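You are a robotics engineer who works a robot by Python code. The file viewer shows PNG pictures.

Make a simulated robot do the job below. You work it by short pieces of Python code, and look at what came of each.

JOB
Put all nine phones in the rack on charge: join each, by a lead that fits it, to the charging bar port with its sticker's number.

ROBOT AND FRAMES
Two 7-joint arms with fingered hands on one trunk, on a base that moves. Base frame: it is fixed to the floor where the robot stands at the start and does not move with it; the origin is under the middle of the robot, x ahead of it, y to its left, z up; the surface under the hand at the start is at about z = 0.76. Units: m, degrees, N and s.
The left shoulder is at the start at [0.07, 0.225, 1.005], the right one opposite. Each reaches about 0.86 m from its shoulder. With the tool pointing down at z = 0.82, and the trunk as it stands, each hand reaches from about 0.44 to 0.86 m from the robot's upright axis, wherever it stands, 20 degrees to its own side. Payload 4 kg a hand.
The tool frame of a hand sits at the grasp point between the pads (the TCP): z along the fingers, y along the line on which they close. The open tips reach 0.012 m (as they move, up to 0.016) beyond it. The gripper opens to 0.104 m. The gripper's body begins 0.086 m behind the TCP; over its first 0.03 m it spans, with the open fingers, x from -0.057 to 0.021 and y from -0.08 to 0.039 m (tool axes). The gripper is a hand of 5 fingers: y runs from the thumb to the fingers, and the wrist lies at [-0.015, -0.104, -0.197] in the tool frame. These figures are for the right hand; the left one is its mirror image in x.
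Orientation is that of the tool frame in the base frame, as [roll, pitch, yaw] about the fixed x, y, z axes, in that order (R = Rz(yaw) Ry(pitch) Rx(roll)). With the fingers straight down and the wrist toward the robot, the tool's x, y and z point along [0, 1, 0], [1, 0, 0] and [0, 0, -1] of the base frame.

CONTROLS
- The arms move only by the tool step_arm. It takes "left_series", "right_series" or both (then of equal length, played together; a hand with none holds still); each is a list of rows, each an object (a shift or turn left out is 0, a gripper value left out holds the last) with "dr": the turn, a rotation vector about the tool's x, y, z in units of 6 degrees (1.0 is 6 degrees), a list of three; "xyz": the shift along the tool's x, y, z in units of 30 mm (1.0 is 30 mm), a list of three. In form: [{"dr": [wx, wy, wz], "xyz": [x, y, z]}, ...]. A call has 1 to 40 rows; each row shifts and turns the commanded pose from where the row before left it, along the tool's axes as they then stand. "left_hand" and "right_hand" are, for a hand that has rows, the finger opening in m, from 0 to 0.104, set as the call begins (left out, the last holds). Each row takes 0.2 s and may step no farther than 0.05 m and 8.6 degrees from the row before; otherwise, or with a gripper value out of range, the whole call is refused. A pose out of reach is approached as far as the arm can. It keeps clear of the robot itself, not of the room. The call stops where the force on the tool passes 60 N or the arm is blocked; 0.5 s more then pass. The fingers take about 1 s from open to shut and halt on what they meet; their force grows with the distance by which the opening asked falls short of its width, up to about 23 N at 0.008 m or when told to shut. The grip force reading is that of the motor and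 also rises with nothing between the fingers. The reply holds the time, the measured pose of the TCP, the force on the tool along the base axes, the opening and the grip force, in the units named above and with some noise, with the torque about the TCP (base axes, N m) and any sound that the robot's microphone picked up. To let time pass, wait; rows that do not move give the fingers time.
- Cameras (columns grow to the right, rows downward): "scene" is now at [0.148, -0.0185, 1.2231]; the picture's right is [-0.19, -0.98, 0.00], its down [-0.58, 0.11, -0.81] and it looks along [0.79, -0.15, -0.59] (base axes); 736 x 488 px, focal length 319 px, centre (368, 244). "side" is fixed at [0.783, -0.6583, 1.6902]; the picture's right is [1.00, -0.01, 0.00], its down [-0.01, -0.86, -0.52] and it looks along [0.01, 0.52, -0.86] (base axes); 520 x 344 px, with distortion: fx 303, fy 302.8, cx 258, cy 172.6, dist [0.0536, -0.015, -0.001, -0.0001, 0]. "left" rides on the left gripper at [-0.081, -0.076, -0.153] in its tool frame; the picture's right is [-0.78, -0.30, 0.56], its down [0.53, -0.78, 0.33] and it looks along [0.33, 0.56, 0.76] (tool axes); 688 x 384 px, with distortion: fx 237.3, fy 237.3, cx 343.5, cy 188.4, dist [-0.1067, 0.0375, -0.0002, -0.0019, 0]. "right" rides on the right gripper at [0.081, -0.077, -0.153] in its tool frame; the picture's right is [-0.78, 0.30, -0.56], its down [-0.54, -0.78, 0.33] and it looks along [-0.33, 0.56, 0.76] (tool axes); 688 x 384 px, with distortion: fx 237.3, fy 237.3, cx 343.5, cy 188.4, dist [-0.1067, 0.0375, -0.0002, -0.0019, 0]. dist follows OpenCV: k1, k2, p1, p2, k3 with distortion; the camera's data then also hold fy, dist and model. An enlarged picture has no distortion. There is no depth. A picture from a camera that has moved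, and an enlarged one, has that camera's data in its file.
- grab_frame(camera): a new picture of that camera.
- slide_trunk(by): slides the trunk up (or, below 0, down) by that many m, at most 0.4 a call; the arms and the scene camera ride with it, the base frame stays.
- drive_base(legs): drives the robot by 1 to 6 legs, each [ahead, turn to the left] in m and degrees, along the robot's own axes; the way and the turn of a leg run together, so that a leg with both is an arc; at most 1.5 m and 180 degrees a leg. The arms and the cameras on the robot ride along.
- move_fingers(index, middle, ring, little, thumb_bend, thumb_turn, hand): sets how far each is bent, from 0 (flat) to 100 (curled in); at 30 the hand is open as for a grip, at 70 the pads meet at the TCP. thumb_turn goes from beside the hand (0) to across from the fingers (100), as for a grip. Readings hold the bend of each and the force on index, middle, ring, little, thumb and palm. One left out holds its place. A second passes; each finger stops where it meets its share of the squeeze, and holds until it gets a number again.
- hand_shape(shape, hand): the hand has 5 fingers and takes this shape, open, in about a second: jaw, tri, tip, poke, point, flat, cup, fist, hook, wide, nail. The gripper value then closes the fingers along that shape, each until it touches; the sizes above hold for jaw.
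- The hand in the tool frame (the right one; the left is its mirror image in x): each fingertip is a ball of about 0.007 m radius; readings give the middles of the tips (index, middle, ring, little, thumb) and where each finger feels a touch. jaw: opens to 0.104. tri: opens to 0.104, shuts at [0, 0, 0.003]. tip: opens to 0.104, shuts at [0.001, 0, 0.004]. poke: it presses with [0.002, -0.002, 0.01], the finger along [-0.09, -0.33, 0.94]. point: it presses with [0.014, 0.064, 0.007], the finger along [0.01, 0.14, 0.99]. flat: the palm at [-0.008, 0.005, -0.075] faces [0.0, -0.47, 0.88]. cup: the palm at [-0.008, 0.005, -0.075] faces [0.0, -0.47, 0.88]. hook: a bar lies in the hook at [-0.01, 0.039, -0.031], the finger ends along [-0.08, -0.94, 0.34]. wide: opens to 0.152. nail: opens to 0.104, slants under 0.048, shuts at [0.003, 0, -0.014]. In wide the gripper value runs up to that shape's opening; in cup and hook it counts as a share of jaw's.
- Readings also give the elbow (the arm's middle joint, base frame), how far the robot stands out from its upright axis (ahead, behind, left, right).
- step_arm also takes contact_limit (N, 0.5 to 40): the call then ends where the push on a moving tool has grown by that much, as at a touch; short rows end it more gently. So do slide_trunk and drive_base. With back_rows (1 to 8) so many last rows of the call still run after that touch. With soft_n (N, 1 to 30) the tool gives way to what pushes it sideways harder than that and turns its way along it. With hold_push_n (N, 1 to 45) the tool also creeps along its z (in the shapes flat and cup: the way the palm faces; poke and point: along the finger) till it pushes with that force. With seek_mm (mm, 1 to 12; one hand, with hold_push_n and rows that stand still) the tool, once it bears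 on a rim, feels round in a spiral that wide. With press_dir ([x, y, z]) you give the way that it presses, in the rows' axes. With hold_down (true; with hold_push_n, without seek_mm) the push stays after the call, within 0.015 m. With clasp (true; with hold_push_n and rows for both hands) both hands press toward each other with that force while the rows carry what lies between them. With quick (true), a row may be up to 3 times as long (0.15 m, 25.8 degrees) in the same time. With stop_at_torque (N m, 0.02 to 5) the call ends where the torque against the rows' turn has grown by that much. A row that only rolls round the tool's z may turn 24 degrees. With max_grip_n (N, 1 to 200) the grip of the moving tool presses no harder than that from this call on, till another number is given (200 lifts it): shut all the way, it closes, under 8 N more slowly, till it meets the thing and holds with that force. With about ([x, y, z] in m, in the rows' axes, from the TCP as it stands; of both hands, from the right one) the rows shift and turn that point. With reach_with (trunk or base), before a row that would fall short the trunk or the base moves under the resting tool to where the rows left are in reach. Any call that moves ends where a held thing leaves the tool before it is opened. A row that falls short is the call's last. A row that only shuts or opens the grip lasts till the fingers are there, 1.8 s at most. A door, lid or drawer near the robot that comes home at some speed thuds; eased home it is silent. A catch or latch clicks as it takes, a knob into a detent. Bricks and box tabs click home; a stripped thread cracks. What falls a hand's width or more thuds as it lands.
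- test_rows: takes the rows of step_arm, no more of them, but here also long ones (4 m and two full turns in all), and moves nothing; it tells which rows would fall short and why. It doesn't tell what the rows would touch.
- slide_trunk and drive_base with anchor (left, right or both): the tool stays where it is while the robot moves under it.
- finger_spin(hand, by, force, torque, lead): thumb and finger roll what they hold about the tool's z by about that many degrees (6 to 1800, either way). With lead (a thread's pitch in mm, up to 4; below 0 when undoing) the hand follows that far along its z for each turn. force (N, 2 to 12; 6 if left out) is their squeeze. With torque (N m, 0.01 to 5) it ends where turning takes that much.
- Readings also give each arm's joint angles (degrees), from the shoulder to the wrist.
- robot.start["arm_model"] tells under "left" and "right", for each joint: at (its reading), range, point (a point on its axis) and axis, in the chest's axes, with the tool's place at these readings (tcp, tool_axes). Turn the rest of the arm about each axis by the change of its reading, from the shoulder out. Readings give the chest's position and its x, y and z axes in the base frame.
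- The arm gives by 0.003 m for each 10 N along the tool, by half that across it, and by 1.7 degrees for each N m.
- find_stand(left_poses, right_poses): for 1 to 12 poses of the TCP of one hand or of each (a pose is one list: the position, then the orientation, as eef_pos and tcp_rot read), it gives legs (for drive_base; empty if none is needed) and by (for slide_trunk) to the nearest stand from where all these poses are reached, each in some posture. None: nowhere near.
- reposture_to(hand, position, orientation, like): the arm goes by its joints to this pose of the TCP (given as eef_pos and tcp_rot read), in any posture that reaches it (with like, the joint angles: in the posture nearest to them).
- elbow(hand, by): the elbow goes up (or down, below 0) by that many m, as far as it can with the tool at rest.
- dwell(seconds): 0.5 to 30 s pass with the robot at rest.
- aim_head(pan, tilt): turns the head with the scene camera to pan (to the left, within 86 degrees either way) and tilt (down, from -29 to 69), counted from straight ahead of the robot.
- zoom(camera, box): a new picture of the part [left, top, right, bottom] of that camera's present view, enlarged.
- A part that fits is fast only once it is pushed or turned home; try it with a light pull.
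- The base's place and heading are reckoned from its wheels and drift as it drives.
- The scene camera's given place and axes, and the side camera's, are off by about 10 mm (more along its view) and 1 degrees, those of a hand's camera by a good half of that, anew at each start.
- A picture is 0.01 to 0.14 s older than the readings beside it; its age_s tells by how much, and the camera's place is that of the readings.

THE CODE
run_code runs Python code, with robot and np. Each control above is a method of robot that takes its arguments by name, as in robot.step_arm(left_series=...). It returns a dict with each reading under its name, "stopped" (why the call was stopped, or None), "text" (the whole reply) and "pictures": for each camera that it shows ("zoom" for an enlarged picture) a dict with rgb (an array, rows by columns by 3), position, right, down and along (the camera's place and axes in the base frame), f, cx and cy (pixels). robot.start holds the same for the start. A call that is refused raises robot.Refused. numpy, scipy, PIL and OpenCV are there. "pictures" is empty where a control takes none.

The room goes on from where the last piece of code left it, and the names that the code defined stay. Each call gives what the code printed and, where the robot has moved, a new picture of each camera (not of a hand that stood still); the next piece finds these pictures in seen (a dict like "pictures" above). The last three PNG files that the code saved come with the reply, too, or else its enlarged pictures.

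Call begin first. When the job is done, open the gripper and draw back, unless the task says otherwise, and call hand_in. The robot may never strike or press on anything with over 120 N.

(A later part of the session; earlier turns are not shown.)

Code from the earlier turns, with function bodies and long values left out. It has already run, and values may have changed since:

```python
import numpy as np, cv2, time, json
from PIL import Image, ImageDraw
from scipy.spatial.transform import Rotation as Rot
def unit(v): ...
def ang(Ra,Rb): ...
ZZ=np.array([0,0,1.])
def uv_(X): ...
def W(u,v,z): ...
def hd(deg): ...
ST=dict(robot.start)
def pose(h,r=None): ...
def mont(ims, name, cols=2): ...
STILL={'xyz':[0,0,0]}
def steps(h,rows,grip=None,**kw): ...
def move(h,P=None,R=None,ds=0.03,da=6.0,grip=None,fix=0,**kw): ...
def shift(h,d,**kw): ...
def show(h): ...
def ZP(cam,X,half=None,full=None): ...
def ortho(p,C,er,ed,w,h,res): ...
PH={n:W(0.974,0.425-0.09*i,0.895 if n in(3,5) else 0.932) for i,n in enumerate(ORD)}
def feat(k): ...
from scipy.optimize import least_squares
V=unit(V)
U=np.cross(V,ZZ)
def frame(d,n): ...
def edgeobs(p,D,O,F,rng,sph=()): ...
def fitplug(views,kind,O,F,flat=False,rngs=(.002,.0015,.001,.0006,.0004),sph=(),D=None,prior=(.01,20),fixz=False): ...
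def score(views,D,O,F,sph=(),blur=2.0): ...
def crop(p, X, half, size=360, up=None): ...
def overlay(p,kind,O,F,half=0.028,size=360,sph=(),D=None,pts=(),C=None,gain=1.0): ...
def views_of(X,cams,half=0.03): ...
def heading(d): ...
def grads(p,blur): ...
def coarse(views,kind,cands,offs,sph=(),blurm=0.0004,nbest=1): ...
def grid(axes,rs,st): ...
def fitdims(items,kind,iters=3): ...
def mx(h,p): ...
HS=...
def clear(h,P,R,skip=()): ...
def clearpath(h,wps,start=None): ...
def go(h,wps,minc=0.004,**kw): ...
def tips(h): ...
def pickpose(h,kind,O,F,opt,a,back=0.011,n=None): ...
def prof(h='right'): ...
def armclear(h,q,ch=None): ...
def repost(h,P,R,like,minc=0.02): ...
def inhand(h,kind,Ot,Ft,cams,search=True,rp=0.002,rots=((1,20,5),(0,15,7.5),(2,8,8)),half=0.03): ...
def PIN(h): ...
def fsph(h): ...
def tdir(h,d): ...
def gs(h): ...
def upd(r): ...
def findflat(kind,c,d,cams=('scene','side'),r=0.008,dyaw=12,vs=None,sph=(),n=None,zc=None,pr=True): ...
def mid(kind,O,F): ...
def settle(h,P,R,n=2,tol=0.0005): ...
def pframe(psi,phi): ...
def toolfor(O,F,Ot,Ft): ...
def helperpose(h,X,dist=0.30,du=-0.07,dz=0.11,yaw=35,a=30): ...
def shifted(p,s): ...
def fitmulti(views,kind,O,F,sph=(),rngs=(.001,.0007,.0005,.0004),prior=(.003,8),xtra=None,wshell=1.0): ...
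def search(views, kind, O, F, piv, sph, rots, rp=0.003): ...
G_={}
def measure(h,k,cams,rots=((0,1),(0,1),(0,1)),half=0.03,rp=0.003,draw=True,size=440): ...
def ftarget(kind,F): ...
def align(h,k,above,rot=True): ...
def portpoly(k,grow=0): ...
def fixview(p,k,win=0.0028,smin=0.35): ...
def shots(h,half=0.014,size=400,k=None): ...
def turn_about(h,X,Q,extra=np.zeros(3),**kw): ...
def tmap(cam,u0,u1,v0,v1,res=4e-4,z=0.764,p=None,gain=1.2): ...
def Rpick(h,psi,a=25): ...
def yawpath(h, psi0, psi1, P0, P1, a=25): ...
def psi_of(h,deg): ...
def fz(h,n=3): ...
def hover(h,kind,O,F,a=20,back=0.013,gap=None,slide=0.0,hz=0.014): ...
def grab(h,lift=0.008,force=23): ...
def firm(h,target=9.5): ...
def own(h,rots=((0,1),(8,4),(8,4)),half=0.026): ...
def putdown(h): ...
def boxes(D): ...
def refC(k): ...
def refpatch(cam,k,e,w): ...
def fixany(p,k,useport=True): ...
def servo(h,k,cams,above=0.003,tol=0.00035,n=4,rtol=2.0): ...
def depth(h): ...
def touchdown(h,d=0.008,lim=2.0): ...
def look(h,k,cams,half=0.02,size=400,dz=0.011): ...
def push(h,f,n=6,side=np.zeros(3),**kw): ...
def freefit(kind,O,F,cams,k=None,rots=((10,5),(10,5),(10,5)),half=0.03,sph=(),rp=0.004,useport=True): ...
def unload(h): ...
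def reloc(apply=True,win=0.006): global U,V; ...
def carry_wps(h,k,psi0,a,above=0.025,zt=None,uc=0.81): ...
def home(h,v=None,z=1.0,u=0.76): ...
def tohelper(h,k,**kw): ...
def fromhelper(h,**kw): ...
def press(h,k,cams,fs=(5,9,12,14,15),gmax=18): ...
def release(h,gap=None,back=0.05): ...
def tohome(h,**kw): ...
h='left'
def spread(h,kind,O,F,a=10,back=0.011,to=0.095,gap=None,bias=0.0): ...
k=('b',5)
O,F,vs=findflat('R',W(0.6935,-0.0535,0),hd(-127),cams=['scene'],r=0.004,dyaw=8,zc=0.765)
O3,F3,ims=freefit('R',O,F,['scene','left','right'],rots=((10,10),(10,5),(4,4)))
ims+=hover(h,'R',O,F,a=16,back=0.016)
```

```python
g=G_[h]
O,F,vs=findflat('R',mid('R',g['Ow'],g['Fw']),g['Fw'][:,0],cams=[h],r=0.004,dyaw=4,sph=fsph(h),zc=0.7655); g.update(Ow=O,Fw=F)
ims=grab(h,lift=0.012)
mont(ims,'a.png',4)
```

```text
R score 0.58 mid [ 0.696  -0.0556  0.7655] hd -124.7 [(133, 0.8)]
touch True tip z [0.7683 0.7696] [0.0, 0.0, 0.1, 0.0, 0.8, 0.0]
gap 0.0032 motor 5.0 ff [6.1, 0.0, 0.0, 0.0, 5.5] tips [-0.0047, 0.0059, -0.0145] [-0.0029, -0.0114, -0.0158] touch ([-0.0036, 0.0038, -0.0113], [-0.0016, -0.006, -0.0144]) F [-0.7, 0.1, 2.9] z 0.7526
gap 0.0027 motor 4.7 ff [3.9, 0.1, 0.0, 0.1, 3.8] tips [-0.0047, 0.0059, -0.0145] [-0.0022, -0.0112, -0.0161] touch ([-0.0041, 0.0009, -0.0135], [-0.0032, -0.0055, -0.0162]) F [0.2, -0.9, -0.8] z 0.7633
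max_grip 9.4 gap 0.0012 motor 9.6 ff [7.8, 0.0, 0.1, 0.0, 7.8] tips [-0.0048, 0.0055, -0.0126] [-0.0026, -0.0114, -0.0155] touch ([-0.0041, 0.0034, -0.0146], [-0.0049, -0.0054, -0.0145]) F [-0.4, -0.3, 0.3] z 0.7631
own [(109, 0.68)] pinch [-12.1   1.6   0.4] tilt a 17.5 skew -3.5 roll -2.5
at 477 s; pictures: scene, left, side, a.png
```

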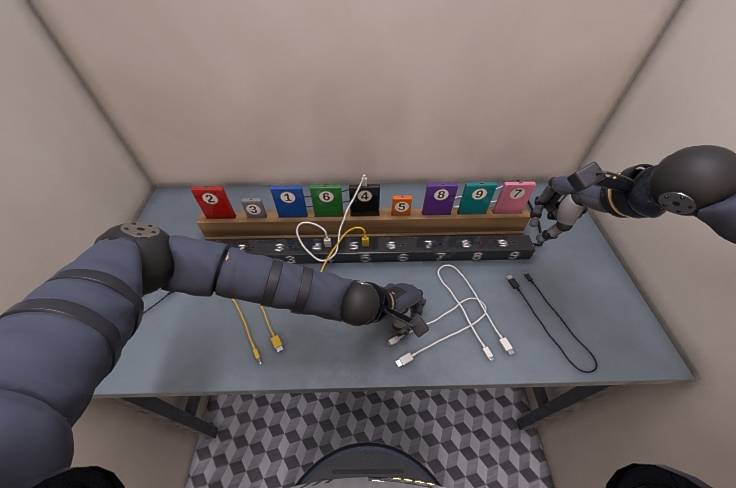

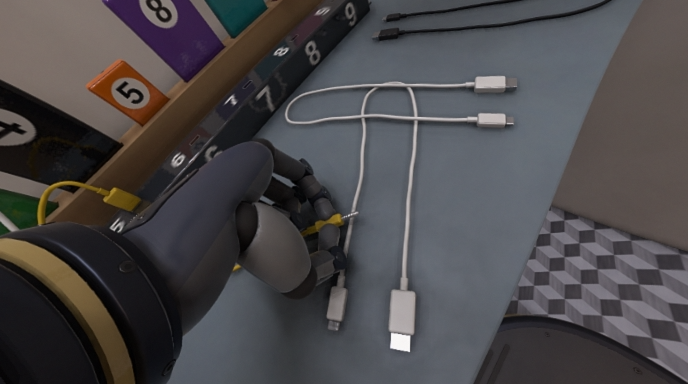

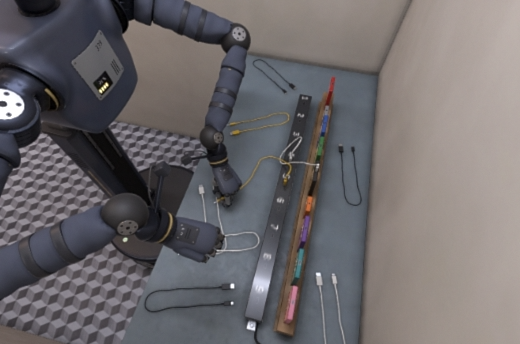

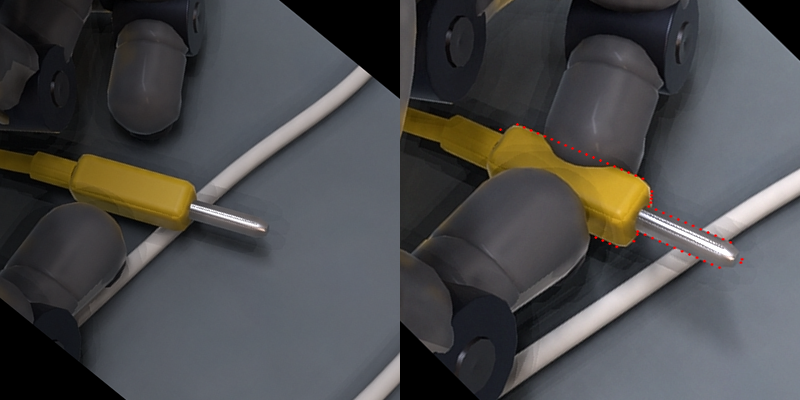

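```python
k=('p',5)
go(h,carry_wps(h,k,-125,17,above=0.04,zt=0.96),ds=0.02,da=5); show(h); gs(h)
tohelper('right',k,du=-0.07,dz=0.10,dist=0.32)
measure(h,k,['left','right'],rots=((8,8),(12,4),(8,4))); ims=list(g['ims'])
measure(h,k,['left','right'],rots=((8,8),(4,4),(4,4))); ims+=list(g['ims'])
mont(ims,'a.png',4)
```

```text
left uvz [ 0.9889 -0.045   0.9454] q [  81.7    9.1 -114.    73.3  -21.7  -29.9   40.8] elbow [0.6774 0.3081 1.157 ] F [0.2, 0.5, -0.5] gap 0.0011 ff [7.6, 0.1, 0.0, 0.0, 7.6, 0.1] chest z 1.2104
gap 0.0011 motor 9.4 ff [7.6, 0.1, 0.0, 0.0, 7.6] tips [-0.0048, 0.0055, -0.0126] [-0.0026, -0.0114, -0.0155] touch ([-0.0043, 0.0031, -0.0141], [-0.0046, -0.0048, -0.0153]) F [0.2, 0.5, -0.5] z 0.9454
helper [ 1.0175 -0.2103  0.9727]
tip-port mm [-3.09  5.56 41.94] rot uvz [ 6.5  9.  -0.4] [(108, 0.81), (42, 0.71)] [(0.53, [0.7, 0.9, 1.2]), (0.88, [2.0, -0.7, -1.1])] S [[0.0, -0.0], [0.0, 0.0]] pinch [-13.6   3.1   2. ]
tip-port mm [-3.31  4.77 42.15] rot uvz [ 6.9  9.7 -0.5] [(107, 0.86), (38, 0.95)] [(0.53, [0.3, 0.2, 1.3]), (0.86, [2.0, -0.7, -1.1])] S [[0.0, -0.0], [-0.0, 0.0]] pinch [-13.5   2.9   2.4]
at 491 s; pictures: scene, right, left, side, a.png
```

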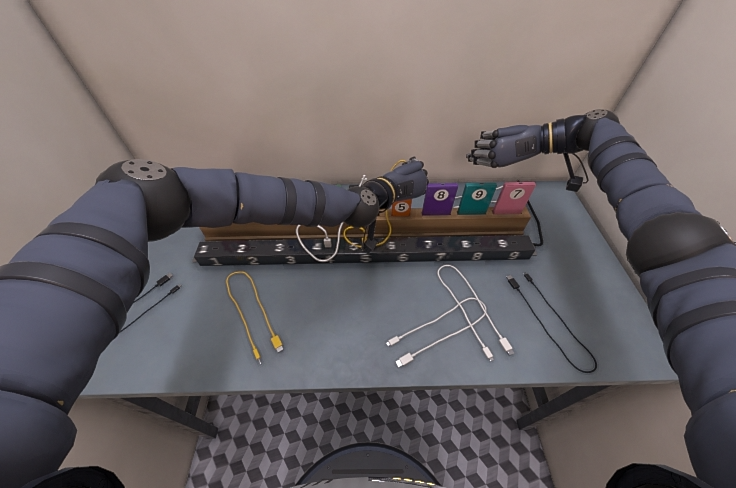

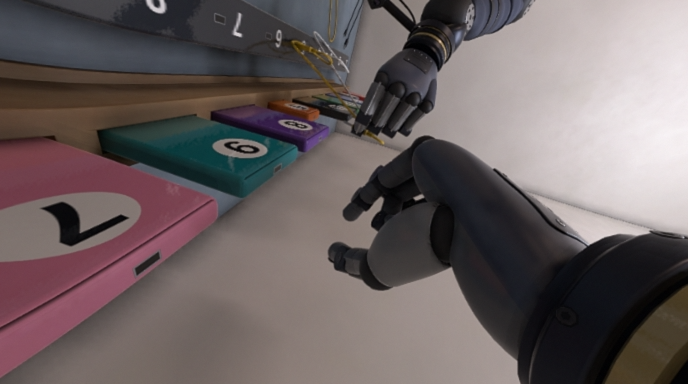

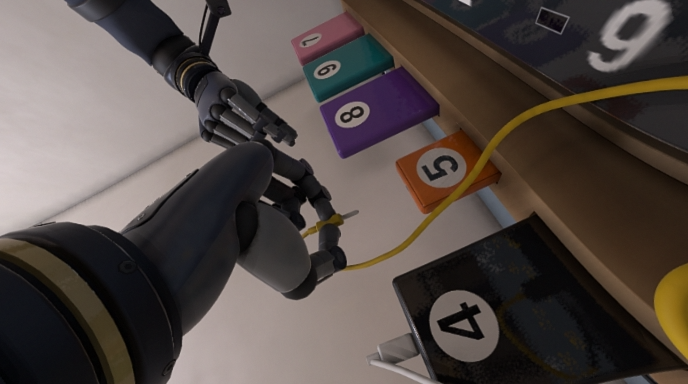

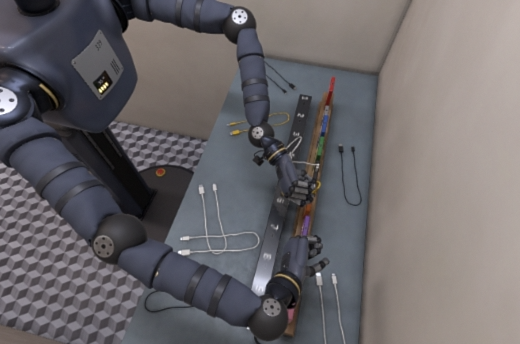

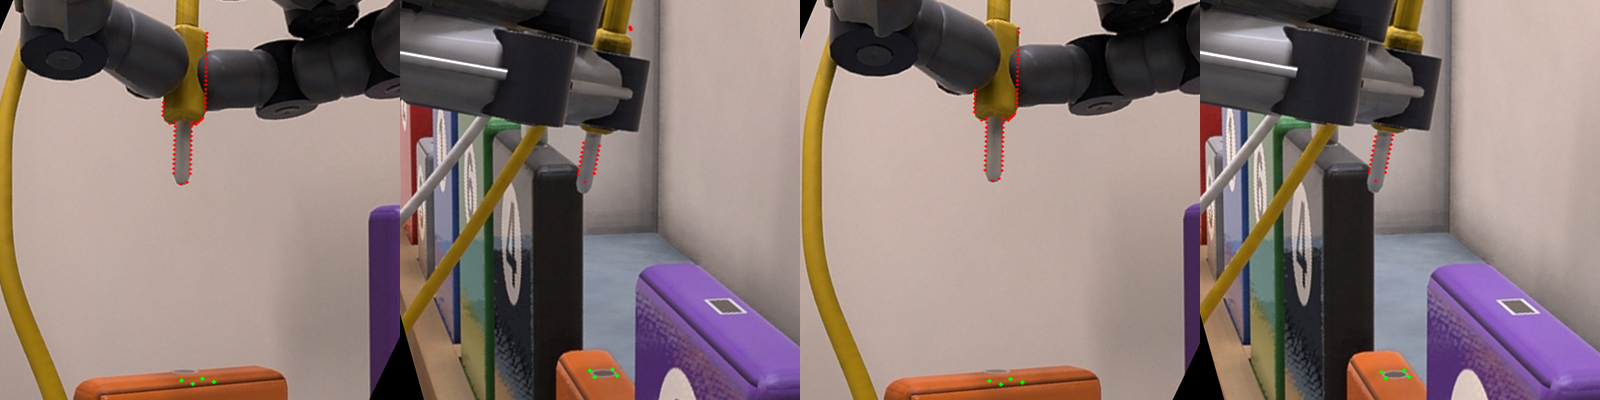

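```python
lib29=r'''
def circle(p,C,R0,win=0.008,res=1.5e-4,fitR=False):
    w=2*(R0+win+0.002); im=ortho(p,C,-V,-ZZ,w,w,res); g=cv2.GaussianBlur(np.sqrt(im.astype(np.float32).min(2)+4)*16,(0,0),1.5); n=g.shape[0]; c0=(n-1)/2
    gx=cv2.Sobel(g,cv2.CV_32F,1,0)/8; gy=cv2.Sobel(g,cv2.CV_32F,0,1)/8; t=np.linspace(0,2*np.pi,120,endpoint=False); cs,sn=np.cos(t),np.sin(t)
    gxb,gyb=cv2.GaussianBlur(gx,(0,0),2),cv2.GaussianBlur(gy,(0,0),2); o=np.arange(-win/res,win/res+1,2.0); X,Y=np.meshgrid(o,o); best=(-1,)
    for r in (np.arange(-0.002,0.0021,0.0003)+R0 if fitR else [R0]):
        xs=np.clip((c0+X[...,None]+r/res*cs).round().astype(int),0,n-1); ys=np.clip((c0+Y[...,None]+r/res*sn).round().astype(int),0,n-1)
        e=np.maximum(-(gxb[ys,xs]*cs+gyb[ys,xs]*sn),0); s=(e/(e+1.5)).mean(2); j=np.unravel_index(np.argmax(s),s.shape)
        if s[j]>best[0]: best=(s[j],X[j],Y[j],r/res)
    s,x,y,r=best
    for it in range(2):
        rr=r+np.arange(-5,5.1,0.25); mx_=(c0+x+rr[None]*cs[:,None]).astype(np.float32); my=(c0+y+rr[None]*sn[:,None]).astype(np.float32)
        e=-(cv2.remap(gx,mx_,my,cv2.INTER_LINEAR)*cs[:,None]+cv2.remap(gy,mx_,my,cv2.INTER_LINEAR)*sn[:,None]); j=e.argmax(1); ok=(e.max(1)>1.0)&(j>0)&(j<len(rr)-1)
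        if ok.sum()<20: return None
        d=rr[j]-r; z=least_squares(lambda z:(d-z[0]*cs-z[1]*sn-z[2])[ok],np.zeros(3),loss='cauchy',f_scale=0.6); x+=z.x[0]; y+=z.x[1]; r+=z.x[2]
    return C-V*x*res-ZZ*y*res, r*res, float(np.sum(np.abs(z.fun)<1.2)/120)
'''
open('lib29.py','w').write(lib29); exec(lib29)
for cam,ns in [('scene',[8,9,7,5]),('right',[8,9]),('left',[5,8,4,9])]:
    for n in ns:
        kk=('p',n); C=PH[n]-U*0.0065-ZZ*(0.0277 if n!=5 else 0.022); p=ZP(cam,C+ZZ*0.008,0.04)
        if p is None: continue
        q=fixview(p,kk,win=0.005) if n!=4 else dict(p,fx=None)
        r_=circle(q,C,0.017 if n!=5 else 0.016,fitR=True)
        if r_: print(cam,n,q['fx'],np.round(uv_(r_[0]-PH[n])*1000,2),round(r_[1]*1000,2),round(r_[2],2),'view v/u',round(uv_(C-p['position'])[1]/uv_(C-p['position'])[0],2))
Image.fromarray(np.zeros((8,8,3),np.uint8)).save('n.png')
```

```text
scene 8 (0.74, [-0.1, 0.2, -0.2]) [ -6.5   -0.18 -27.86] 17.27 0.97 view v/u -0.33
scene 9 (0.7, [-0.1, 0.1, -0.2]) [ -6.5   -0.35 -28.  ] 17.35 0.97 view v/u -0.5
scene 7 (0.39, [0.1, 0.1, 0.1]) [ -6.5   -0.38 -27.95] 17.23 0.98 view v/u -0.66
scene 5 ('fail', 0.23) [ -6.5   -0.29 -28.27] 17.37 1.0 view v/u -0.17
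right 8 (0.79, [1.6, -0.7, -1.1]) [ -6.5    1.88 -28.13] 17.62 0.37 view v/u 3.69
right 9 (0.85, [1.0, -0.7, -0.6]) [ -6.5    1.17 -28.25] 17.62 0.64 view v/u 2.18
left 5 (0.49, [1.1, 1.8, 1.1]) [ -6.5    4.13 -24.88] 16.9 1.0 view v/u -0.57
left 8 ('fail', 0.6) [ -6.5    2.52 -26.13] 16.94 1.0 view v/u -1.17
left 4 None [ -6.5    1.39 -26.9 ] 17.03 1.0 view v/u 0.04
left 9 (0.7, [-4.1, -2.3, 1.2]) [ -6.5   -5.08 -25.56] 17.33 1.0 view v/u -1.79
at 491 s; pictures: n.png
```

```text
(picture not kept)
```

```python
lib30=r'''
_fixany0=globals().get('_fixany0',fixany)
def fixany(p,k,useport=True):
    C=feat(k)[0]; d=unit(p['position']-C); cam=p['cam']
    if k[0]=='p' and cam in('left','right') and abs(d@U)>0.6:
        S=C-U*0.00705-ZZ*0.0275; ps=ZP(cam,S,0.03); r_=circle(ps,S,0.01725) if ps is not None else None
        if r_ and r_[2]>0.45 and abs(r_[1]-0.01725)<0.0006:
            e=S-r_[0]; ds=unit(ps['position']-S); e-=ds*(e@ds); q=shifted(p,e); q['sig']=0.00012; q['fx']=('stk',round(r_[2],2),np.round(uv_(e)*1000,1).tolist()); return q
        print('sticker not found',r_ and r_[1:])
    return _fixany0(p,k,useport)
def fixview_w(p,k):
    q=_fixview0(p,k,win=0.0042)
    return q if q['fx'][0]!='fail' else _fixview0(p,k)
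_fixview0=globals().get('_fixview0',fixview)
def fixview(p,k,win=0.0042,smin=0.35): return _fixview0(p,k,win,smin)
'''
open('lib30.py','w').write(lib30); exec(lib30)
measure(h,k,['left','right'],rots=((0,8),(4,4),(4,4)),rp=0.005)
P,R=align(h,k,0.015); print(ang(pose(h)[1],R),clear(h,P,R)); move(h,P,R,ds=0.008,da=3); steps(h,[STILL]*2)
measure(h,k,['left','right'],rots=((0,8),(4,4),(8,4))); ims=list(g['ims'])
mont(ims+shots(h,k=k)[1::2],'a.png',4)
```

```text
tip-port mm [-4.08  2.92 40.  ] rot uvz [ 7.   9.2 -0.5] [(111, 0.77), (48, 0.98)] [('stk', 1.0, [-1.1, -1.4, -0.9]), (0.86, [2.0, -0.7, -1.1])] S [[0.0, -0.0], [0.0, 0.0]] pinch [-13.3   2.7   2.9]
11.590096303517187 (0.006, 'pip_i', 'phones')
tip-port mm [-0.08  0.39 15.38] rot uvz [-0.4  0.1  0. ] [(106, 0.86), (42, 1.0)] [('stk', 0.84, [-0.1, -0.2, -0.1]), (0.89, [1.8, -0.8, -1.5])] S [[0.0, -0.0], [0.0, 0.0]] pinch [-13.    1.9   1.3]
at 493 s; pictures: scene, left, side, a.png
```

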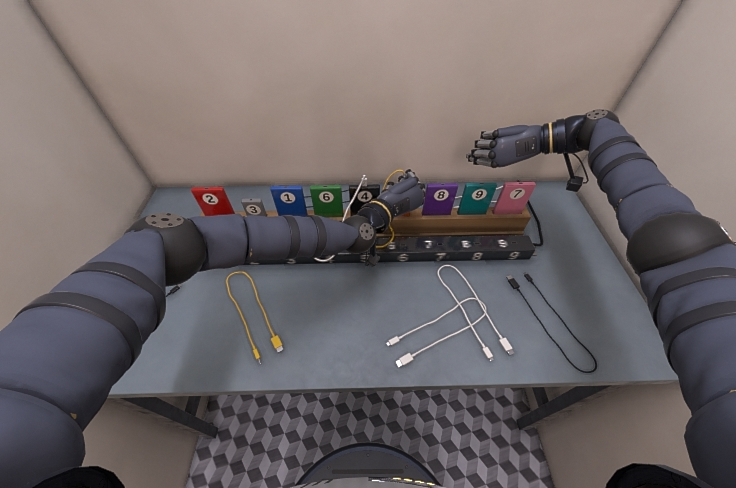

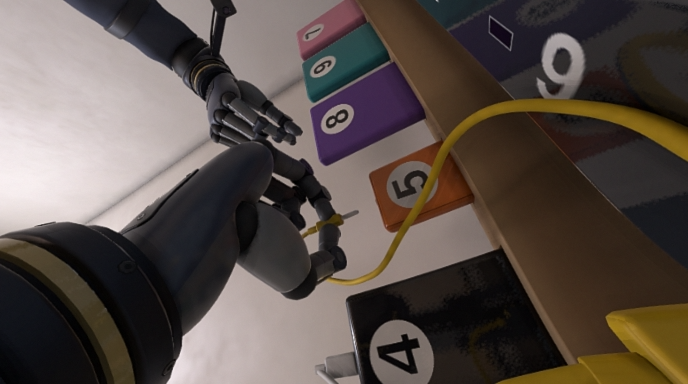

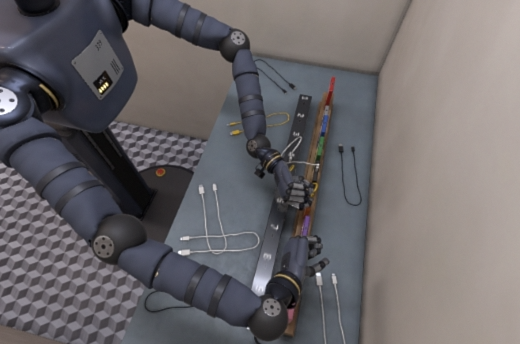

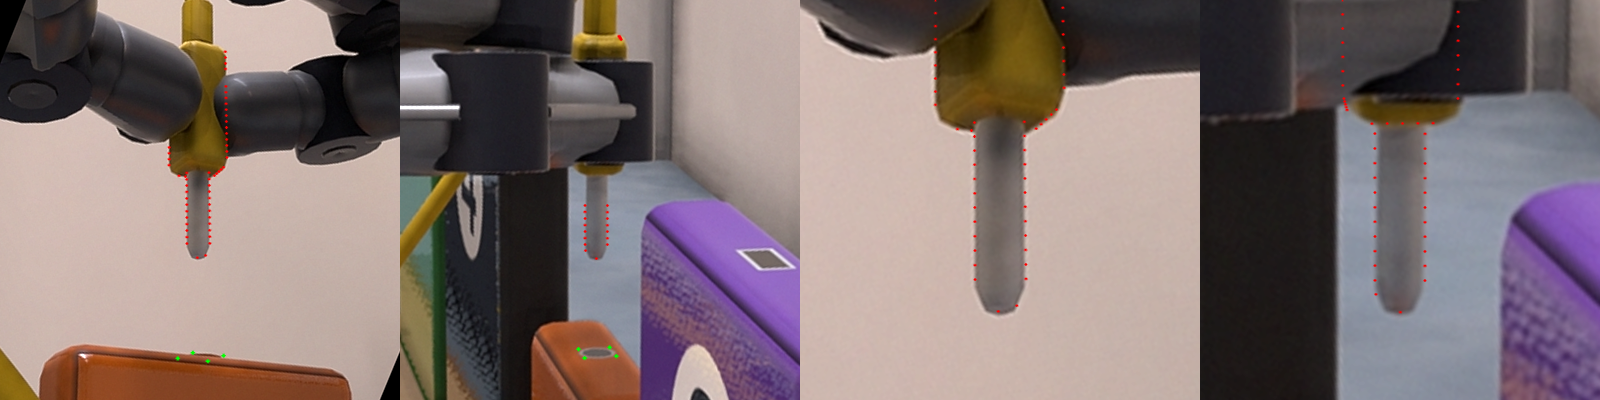

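```python
lib31=r'''
BOX.pop('phones',None)
for n in ORD:
    c=uv_(PH[n]); w=0.024 if KIND[n]=='R' else 0.037; BOX['ph%d'%n]=((c[0]-0.007,c[1]-w,0.7),(c[0]+0.007,c[1]+w,c[2]))
BOX['bar']=((0.865,-0.37,0.7),(0.917,0.465,0.80))
'''
open('lib31.py','w').write(lib31); exec(lib31)
servo(h,k,['left','right'],0.003)
touchdown(h,0.012,2.5); ims=look(h,k,['left','right'],size=300)
if depth(h)>1.0: ims+=press(h,k,['right'],gmax=15)
gs(h)
mont(ims,'a.png',4)
```

```text
tip-port mm [-3.46  1.15  2.83] rot uvz [ 3.6  7.5 -0.2] [(107, 0.83), (36, 0.64)] [('stk', 0.85, [-0.4, -0.8, -0.8]), (0.84, [1.9, -0.8, -1.4])] S [[-0.0, 0.0], [-0.0, 0.0]] pinch [-12.6   3.    1.3]
tip-port mm [ 3.6  -1.11  3.23] rot uvz [-3.3 -6.8 -0.2] [(107, 0.79), (43, 1.0)] [('stk', 0.88, [-0.9, -1.8, -0.3]), (0.86, [1.8, -0.8, -1.4])] S [[0.0, -0.0], [0.0, 0.0]] pinch [-12.7   3.4   1.8]
tip-port mm [-2.86  0.75  2.18] rot uvz [-0.1  0.5  0. ] [(113, 0.83), (38, 0.92)] [('stk', 0.87, [-0.5, -1.0, -0.6]), (0.84, [1.9, -0.9, -1.5])] S [[-0.0, 0.0], [-0.0, 0.0]] pinch [-14.6   3.9  -0.4]
tip-port mm [ 3.29 -1.29  3.95] rot uvz [-1.1 -1.6 -0. ] [(113, 0.81), (37, 0.92)] [('stk', 0.87, [-0.5, -1.1, -0.4]), (0.88, [1.9, -0.8, -1.4])] S [[0.0, -0.0], [0.0, 0.0]] pinch [-14.2   2.8   0.8]
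touchdown True hand depth 1.4 heard None
push 5 hand depth 1.5 F [ 0.1 -0.4  4.1] gap 0.0004 grip 13.1 heard None
push 9 hand depth 3.3 F [-0.7  0.   7.5] gap 0.0004 grip 15.2 heard None
push 12 hand depth 4.1 F [-1.4  0.2 10.7] gap 0.0003 grip 15.1 heard None
push 14 hand depth 5.1 F [-1.9 -0.5 12.9] gap 0.0008 grip 14.8 heard None
push 15 hand depth 5.3 F [-2.2  0.9 14.6] gap 0.0008 grip 15.2 heard None
gap 0.0008 motor 15.2 ff [13.8, 0.0, 0.0, 0.0, 14.6] tips [-0.0032, 0.0057, -0.0147] [-0.0014, -0.0104, -0.0159] touch ([-0.0046, 0.0027, -0.0139], [-0.0037, -0.0046, -0.0126]) F [-1.7, 1.3, 14.9] z 0.903
at 508 s; pictures: scene, left, side, a.png
```

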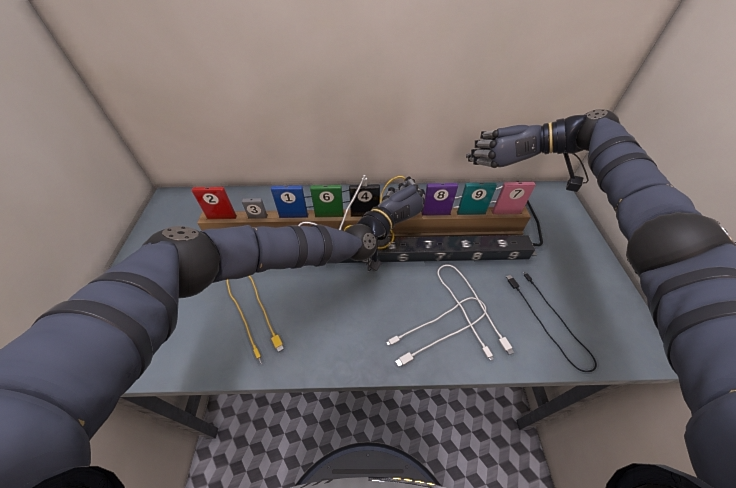

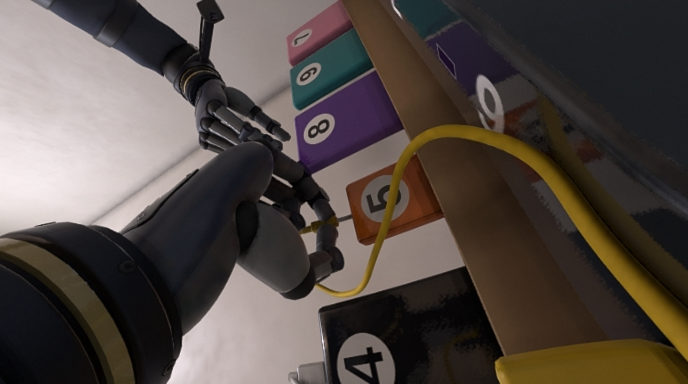

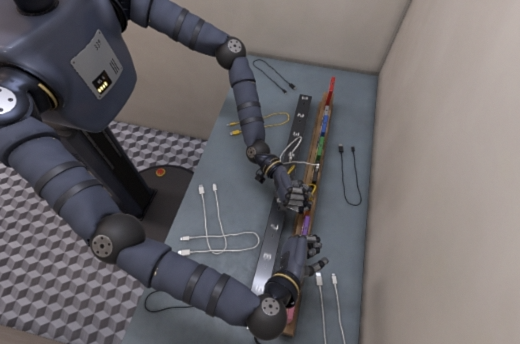

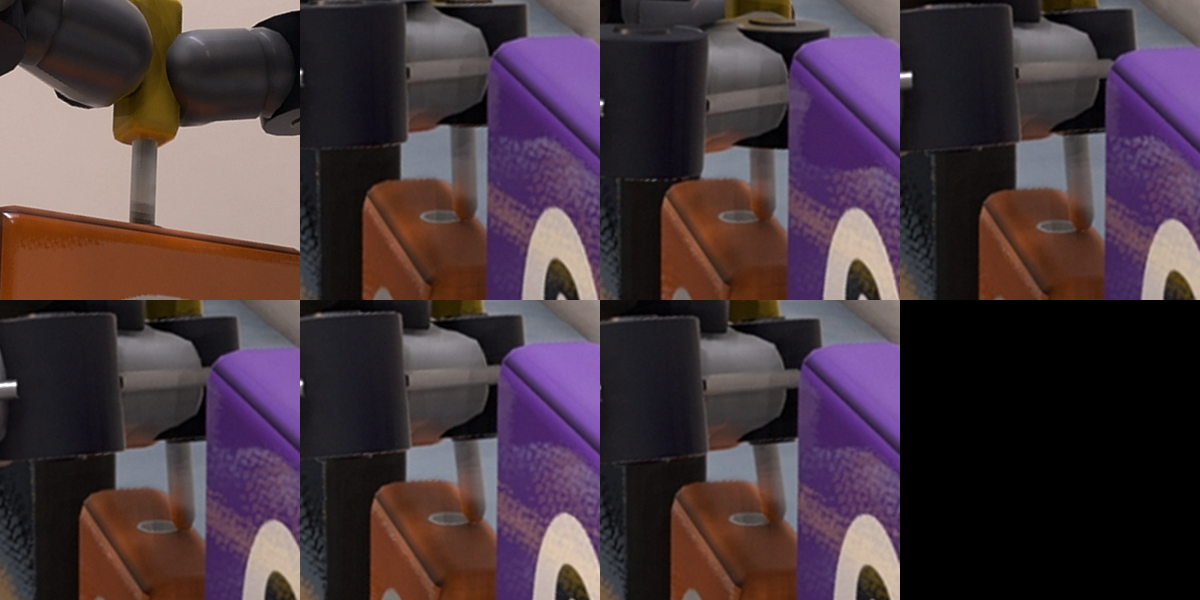

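```python
unload(h); steps(h,[STILL]*2,grip=0.0,max_grip_n=10); shift(h,ZZ*0.008-U*0.003+V*0.001,ds=0.003); steps(h,[STILL]*2)
src=open('lib23.py').read(); s=src[:src.index('def depth')]
s=s.replace("rots=((0,4),(4,4),(8,4)) if i==0 else ((0,4),(0,4),(4,4)),draw=False)","rots=((0,4),(4,4),(8,4)) if i==0 else ((0,4),(0,4),(4,4)),draw=False,rp=0.002)")
s=s.replace("    g['z0']=","    g['ok']=bool(np.hypot(e[0],e[1])<max(tol,0.0006) and np.degrees(np.linalg.norm(w))<5)\n    if not g['ok']: print('NOT CONVERGED')\n    g['z0']=")
lib32=s+r'''
def fsph(h):
    P,R=pose(h); t=np.array(ST[h+'_fingertips']); s=[]; nail=ST[h+'_shape']=='nail'
    for i,sg in((0,1),(4,-1)):
        dv=unit([0,sg*0.97,-0.26] if nail else [0,sg*0.5,-0.87]); j=0.019 if i==0 else 0.024
        for k,r in((0,.008),(.008,.008),(.015,.0085),(j,.0098)): s.append((P+R@(t[i]+k*dv),r))
        dv2=unit(([0,0.55,-0.83] if i==0 else [0,-0.1,-1]) if nail else [0,sg*0.3,-1])
        for k in (.012,.024): s.append((P+R@(t[i]+j*dv+k*dv2),.0098))
    for k in('hand1','hand2','thenar','kn_i','pip_m','pip_r','pip_l','dip_l','dip_m','dip_r','kn_l'): s.append((P+R@mx(h,HS[k][0]),HS[k][1]))
    return s
'''
open('lib32.py','w').write(lib32); exec(lib32)
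measure(h,k,['left','right'],rots=((0,8),(8,4),(8,4)))
mont(g['ims']+shots(h,k=k,half=0.018)[1::2],'a.png',4)
```

```text
unloaded [-0.7  1.1  3.9]
tip-port mm [-3.17 -1.53  6.36] rot uvz [-6.   0.3 -0. ] [(107, 0.83), (58, 0.59)] [('stk', 0.88, [-0.8, -1.6, -0.1]), (0.89, [0.7, -0.2, -0.3])] S [[0.0, -0.0], [0.0, 0.0]] pinch [-13.    4.7   0.6]
at 516 s; pictures: scene, left, side, a.png
```

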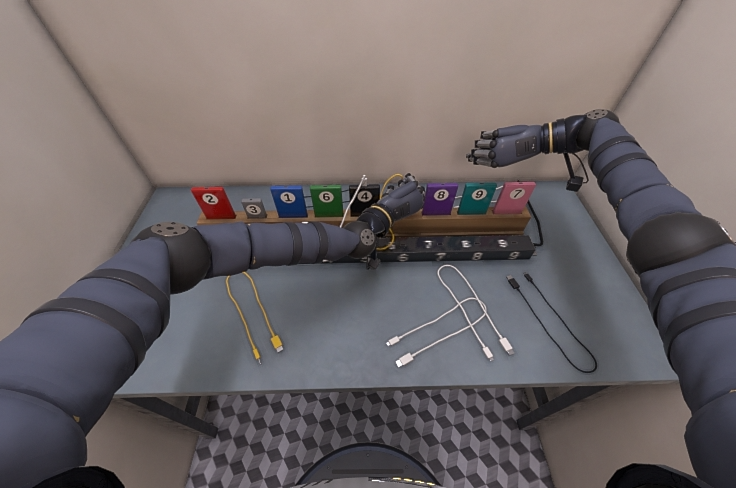

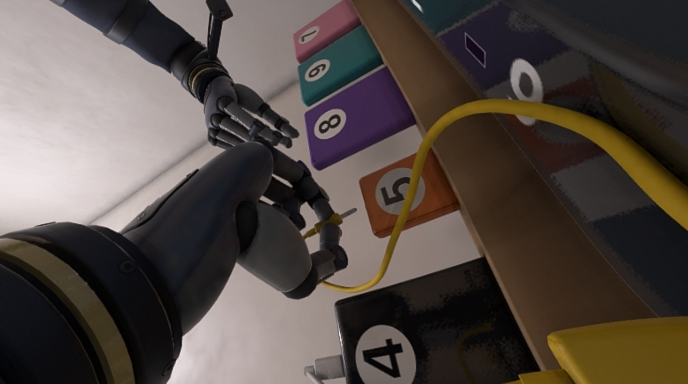

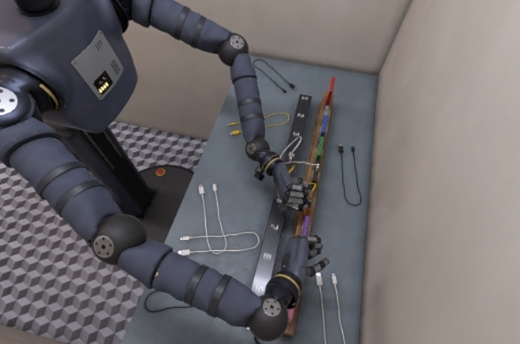

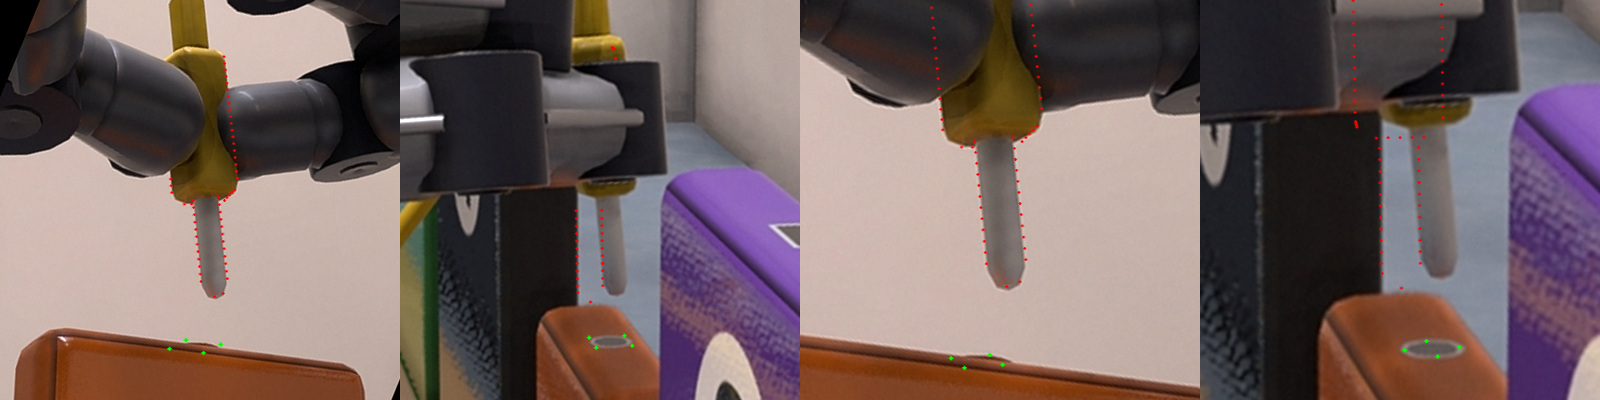

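```python
lib33=r'''
def seed(h,du=0.0,rot=(0,0,0),d=None):
    # shift the estimate along the own camera's ray so that u changes by du; turn it about the shoulder by rot (uvz, degrees)
    g=G_[h]; P,R=pose(h); O=P+R@g['Ot']; F=R@g['Ft']; c=P+R@mx(h,(0.081,-0.077,-0.153)); r=unit(O-c)
    O=O+r*du/(r@U)+(0 if d is None else d); F=Rot.from_rotvec(np.radians(W(*rot))).as_matrix()@F; g.update(Ot=R.T@(O-P),Ft=R.T@F)
'''
s=lib32[:lib32.index('def fsph')].replace("rtol=2.0):","rtol=2.0,rp=0.0015):").replace("rp=0.002)","rp=rp)")
lib33+=s
open('lib33.py','w').write(lib33); exec(lib33)
seed(h,0.003,(1.5,-4,0))
measure(h,k,['left','right'],rots=((0,8),(0,4),(0,4)),rp=0.001); ims=shots(h,k=k,half=0.018)[1::2]
servo(h,k,['left','right'],0.003,rp=0.001,rtol=1.5)
mont(ims+shots(h,k=k,half=0.018)[1::2],'a.png',4)
```

```text
tip-port mm [ 0.28 -3.27  7.36] rot uvz [-8.  -3.9 -0.3] [(107, 0.81), (62, 0.97)] [('stk', 0.88, [-0.8, -1.6, -0.1]), (0.88, [0.7, -0.2, -0.3])] S [[0.0, -0.0], [0.0, 0.0]] pinch [-12.3   4.    2.2]
tip-port mm [-0.5   0.04  2.18] rot uvz [ 1.5  0.5 -0. ] [(108, 0.81), (46, 1.0)] [('stk', 0.79, [-0.3, -0.5, -0.6]), (0.86, [0.8, -0.2, -0.3])] S [[-0.0, 0.0], [-0.0, 0.0]] pinch [-12.2   1.6   1.3]
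tip-port mm [1.3  0.4  3.98] rot uvz [ 4.2 -0.7 -0. ] [(95, 0.31), (43, 0.51)] [('stk', 0.81, [-0.5, -0.9, -0.9]), (0.87, [0.7, -0.2, -0.3])] S [[0.0, -0.0], [0.0, -0.0]] pinch [-10.9   1.7   2.3]
tip-port mm [1.16 3.4  3.5 ] rot uvz [ 4.8 -1.8  0. ] [(97, 0.38), (47, 0.34)] [('stk', 0.83, [-0.9, -1.6, -0.3]), (0.87, [0.6, -0.2, -0.3])] S [[-0.0, -0.0], [0.0, -0.0]] pinch [-12.9   3.6   3.5]
tip-port mm [1.95 2.11 3.32] rot uvz [ 4.3 -3.5  0.1] [(91, 0.44), (65, 0.48)] [('stk', 0.82, [-0.7, -1.4, -0.8]), (0.85, [0.7, -0.2, -0.3])] S [[-0.0, 0.0], [-0.0, -0.0]] pinch [-12.8   2.6   4.1]
NOT CONVERGED
at 520 s; pictures: scene, left, side, a.png
```

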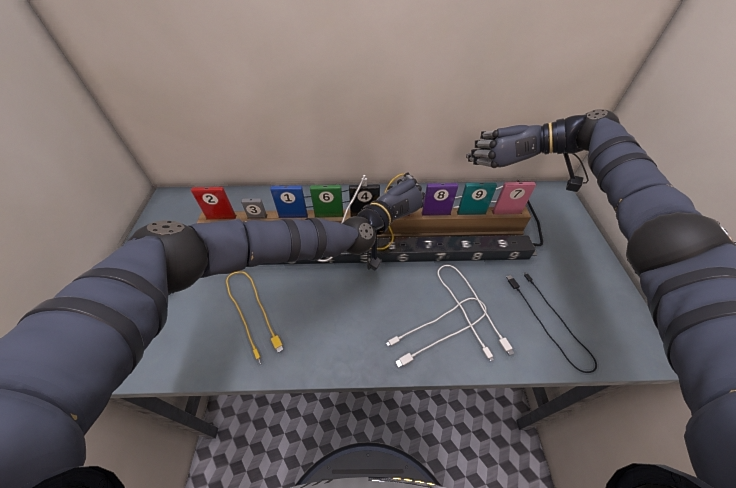

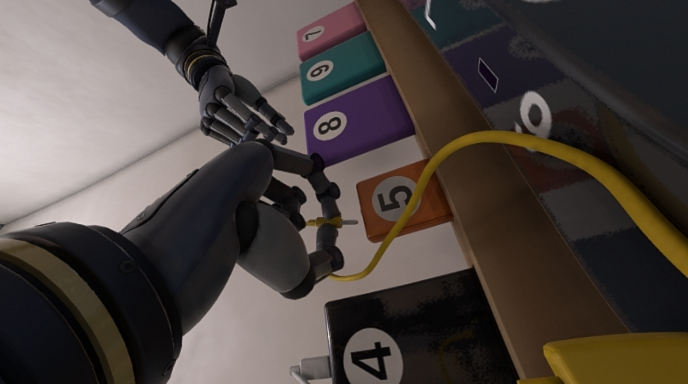

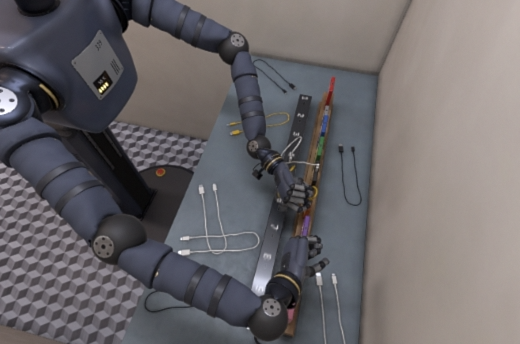

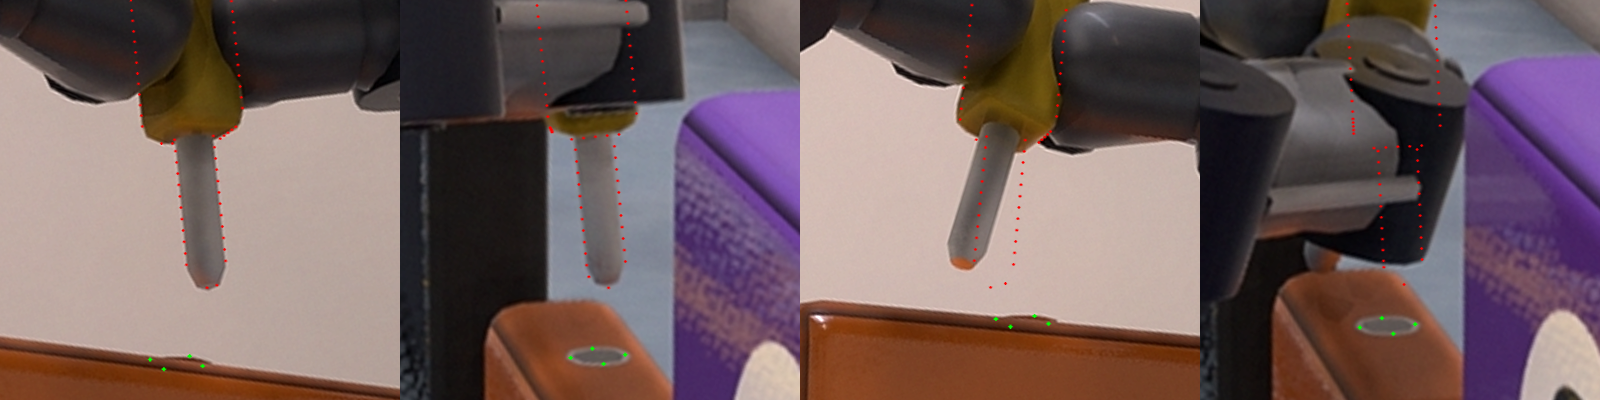

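```python
gs(h); shift(h,ZZ*0.008,ds=0.003); ims=look(h,k,['left'],half=0.025,dz=0.025)
for m in [7,5]:
    steps(h,[STILL]*5,grip=0.0,max_grip_n=m); gs(h); ims+=look(h,k,['left'],half=0.025,dz=0.025)
ims+=look(h,k,['right'],half=0.025,dz=0.025)
P,R=pose(h); print(uv_(R[:,0]),uv_(R[:,1]),uv_(R[:,2]))
mont(ims,'a.png',4)
```

```text
gap 0.0 motor 9.1 ff [8.3, 0.1, 0.0, 0.0, 8.6] tips [-0.0075, 0.0051, -0.0134] [-0.0011, -0.0106, -0.0162] touch ([-0.0071, 0.0017, -0.0137], [-0.004, -0.0045, -0.0143]) F [0.6, 0.1, 0.6] z 0.9087
gap 0.0 motor 6.8 ff [8.3, 0.0, 0.0, 0.1, 9.0] tips [-0.0039, 0.0063, -0.0136] [-0.0008, -0.0115, -0.0142] touch ([-0.0039, 0.0023, -0.0132], [-0.0012, -0.0049, -0.0134]) F [0.4, 0.3, 0.5] z 0.9157
gap 0.0 motor 5.5 ff [6.5, 0.0, 0.1, 0.0, 7.6] tips [-0.0039, 0.0063, -0.0136] [-0.0019, -0.0102, -0.0152] touch ([-0.0029, 0.0036, -0.0131], [-0.0028, -0.0048, -0.0146]) F [-0.3, -0.4, 0.2] z 0.9156
[0.2227 0.168  0.9603] [ 0.0161 -0.9855  0.1687] [ 0.9747 -0.0221 -0.2222]
at 523 s; pictures: scene, left, side, a.png
```

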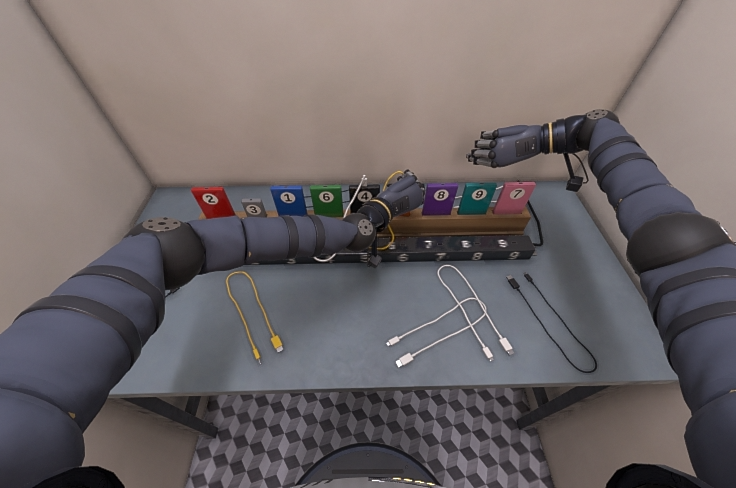

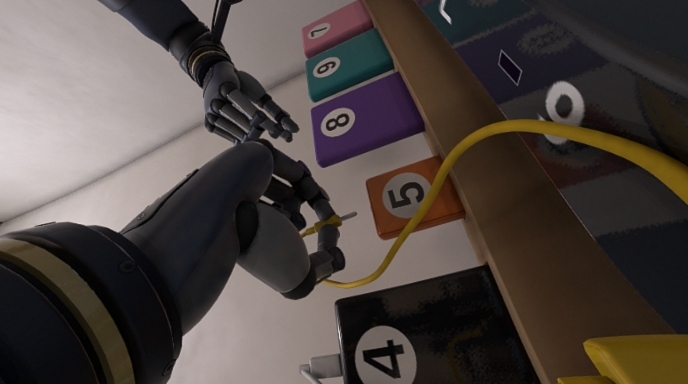

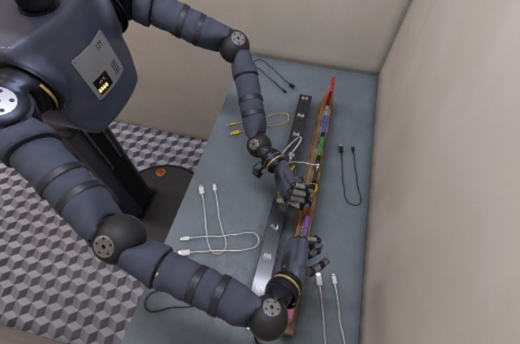

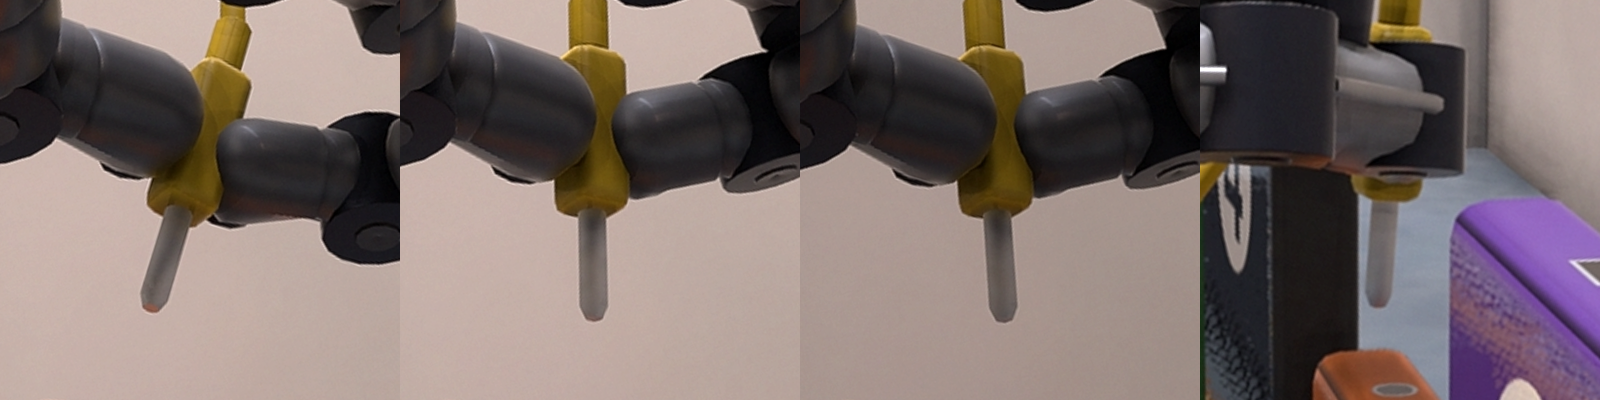

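```python
P,R=pose(h); F=frame(-ZZ,R@g['Ft'][:,2]); O=feat(k)[0]+W(-0.0015,0.0,0.0245); g.update(Ot=R.T@(O-P),Ft=R.T@F,off=np.zeros(3))
measure(h,k,['left','right'],rots=((0,8),(4,4),(4,4)),rp=0.002); ims=shots(h,k=k,half=0.018)[1::2]
servo(h,k,['left','right'],0.003,rp=0.0015,rtol=2.5,tol=0.0005,n=3)
mont(ims+shots(h,k=k,half=0.018)[1::2],'a.png',4)
```

```text
tip-port mm [-2.17 -0.27 11.03] rot uvz [-2.4  3.7  0.1] [(107, 0.8), (72, 0.96)] [('stk', 0.76, [-0.3, -0.6, 1.8]), (0.87, [0.6, -0.2, -0.3])] S [[-0.0, 0.0], [-0.0, 0.0]] pinch [-14.    1.9   2. ]
tip-port mm [-0.41 -0.4   3.15] rot uvz [-0.4  0.2  0. ] [(114, 0.81), (72, 0.92)] [('stk', 0.87, [-0.5, -1.0, 0.2]), (0.84, [0.8, -0.2, -0.3])] S [[-0.0, 0.0], [-0.0, 0.0]] pinch [-12.4   3.3   1.4]
tip-port mm [-0.31  0.38  2.6 ] rot uvz [-0.  1.  0.] [(108, 0.8), (57, 0.98)] [('stk', 0.88, [0.0, -0.1, -0.6]), (0.84, [0.7, -0.3, -0.4])] S [[0.0, -0.0], [0.0, 0.0]] pinch [-11.7   1.8   1.8]
at 525 s; pictures: scene, left, side, a.png
```

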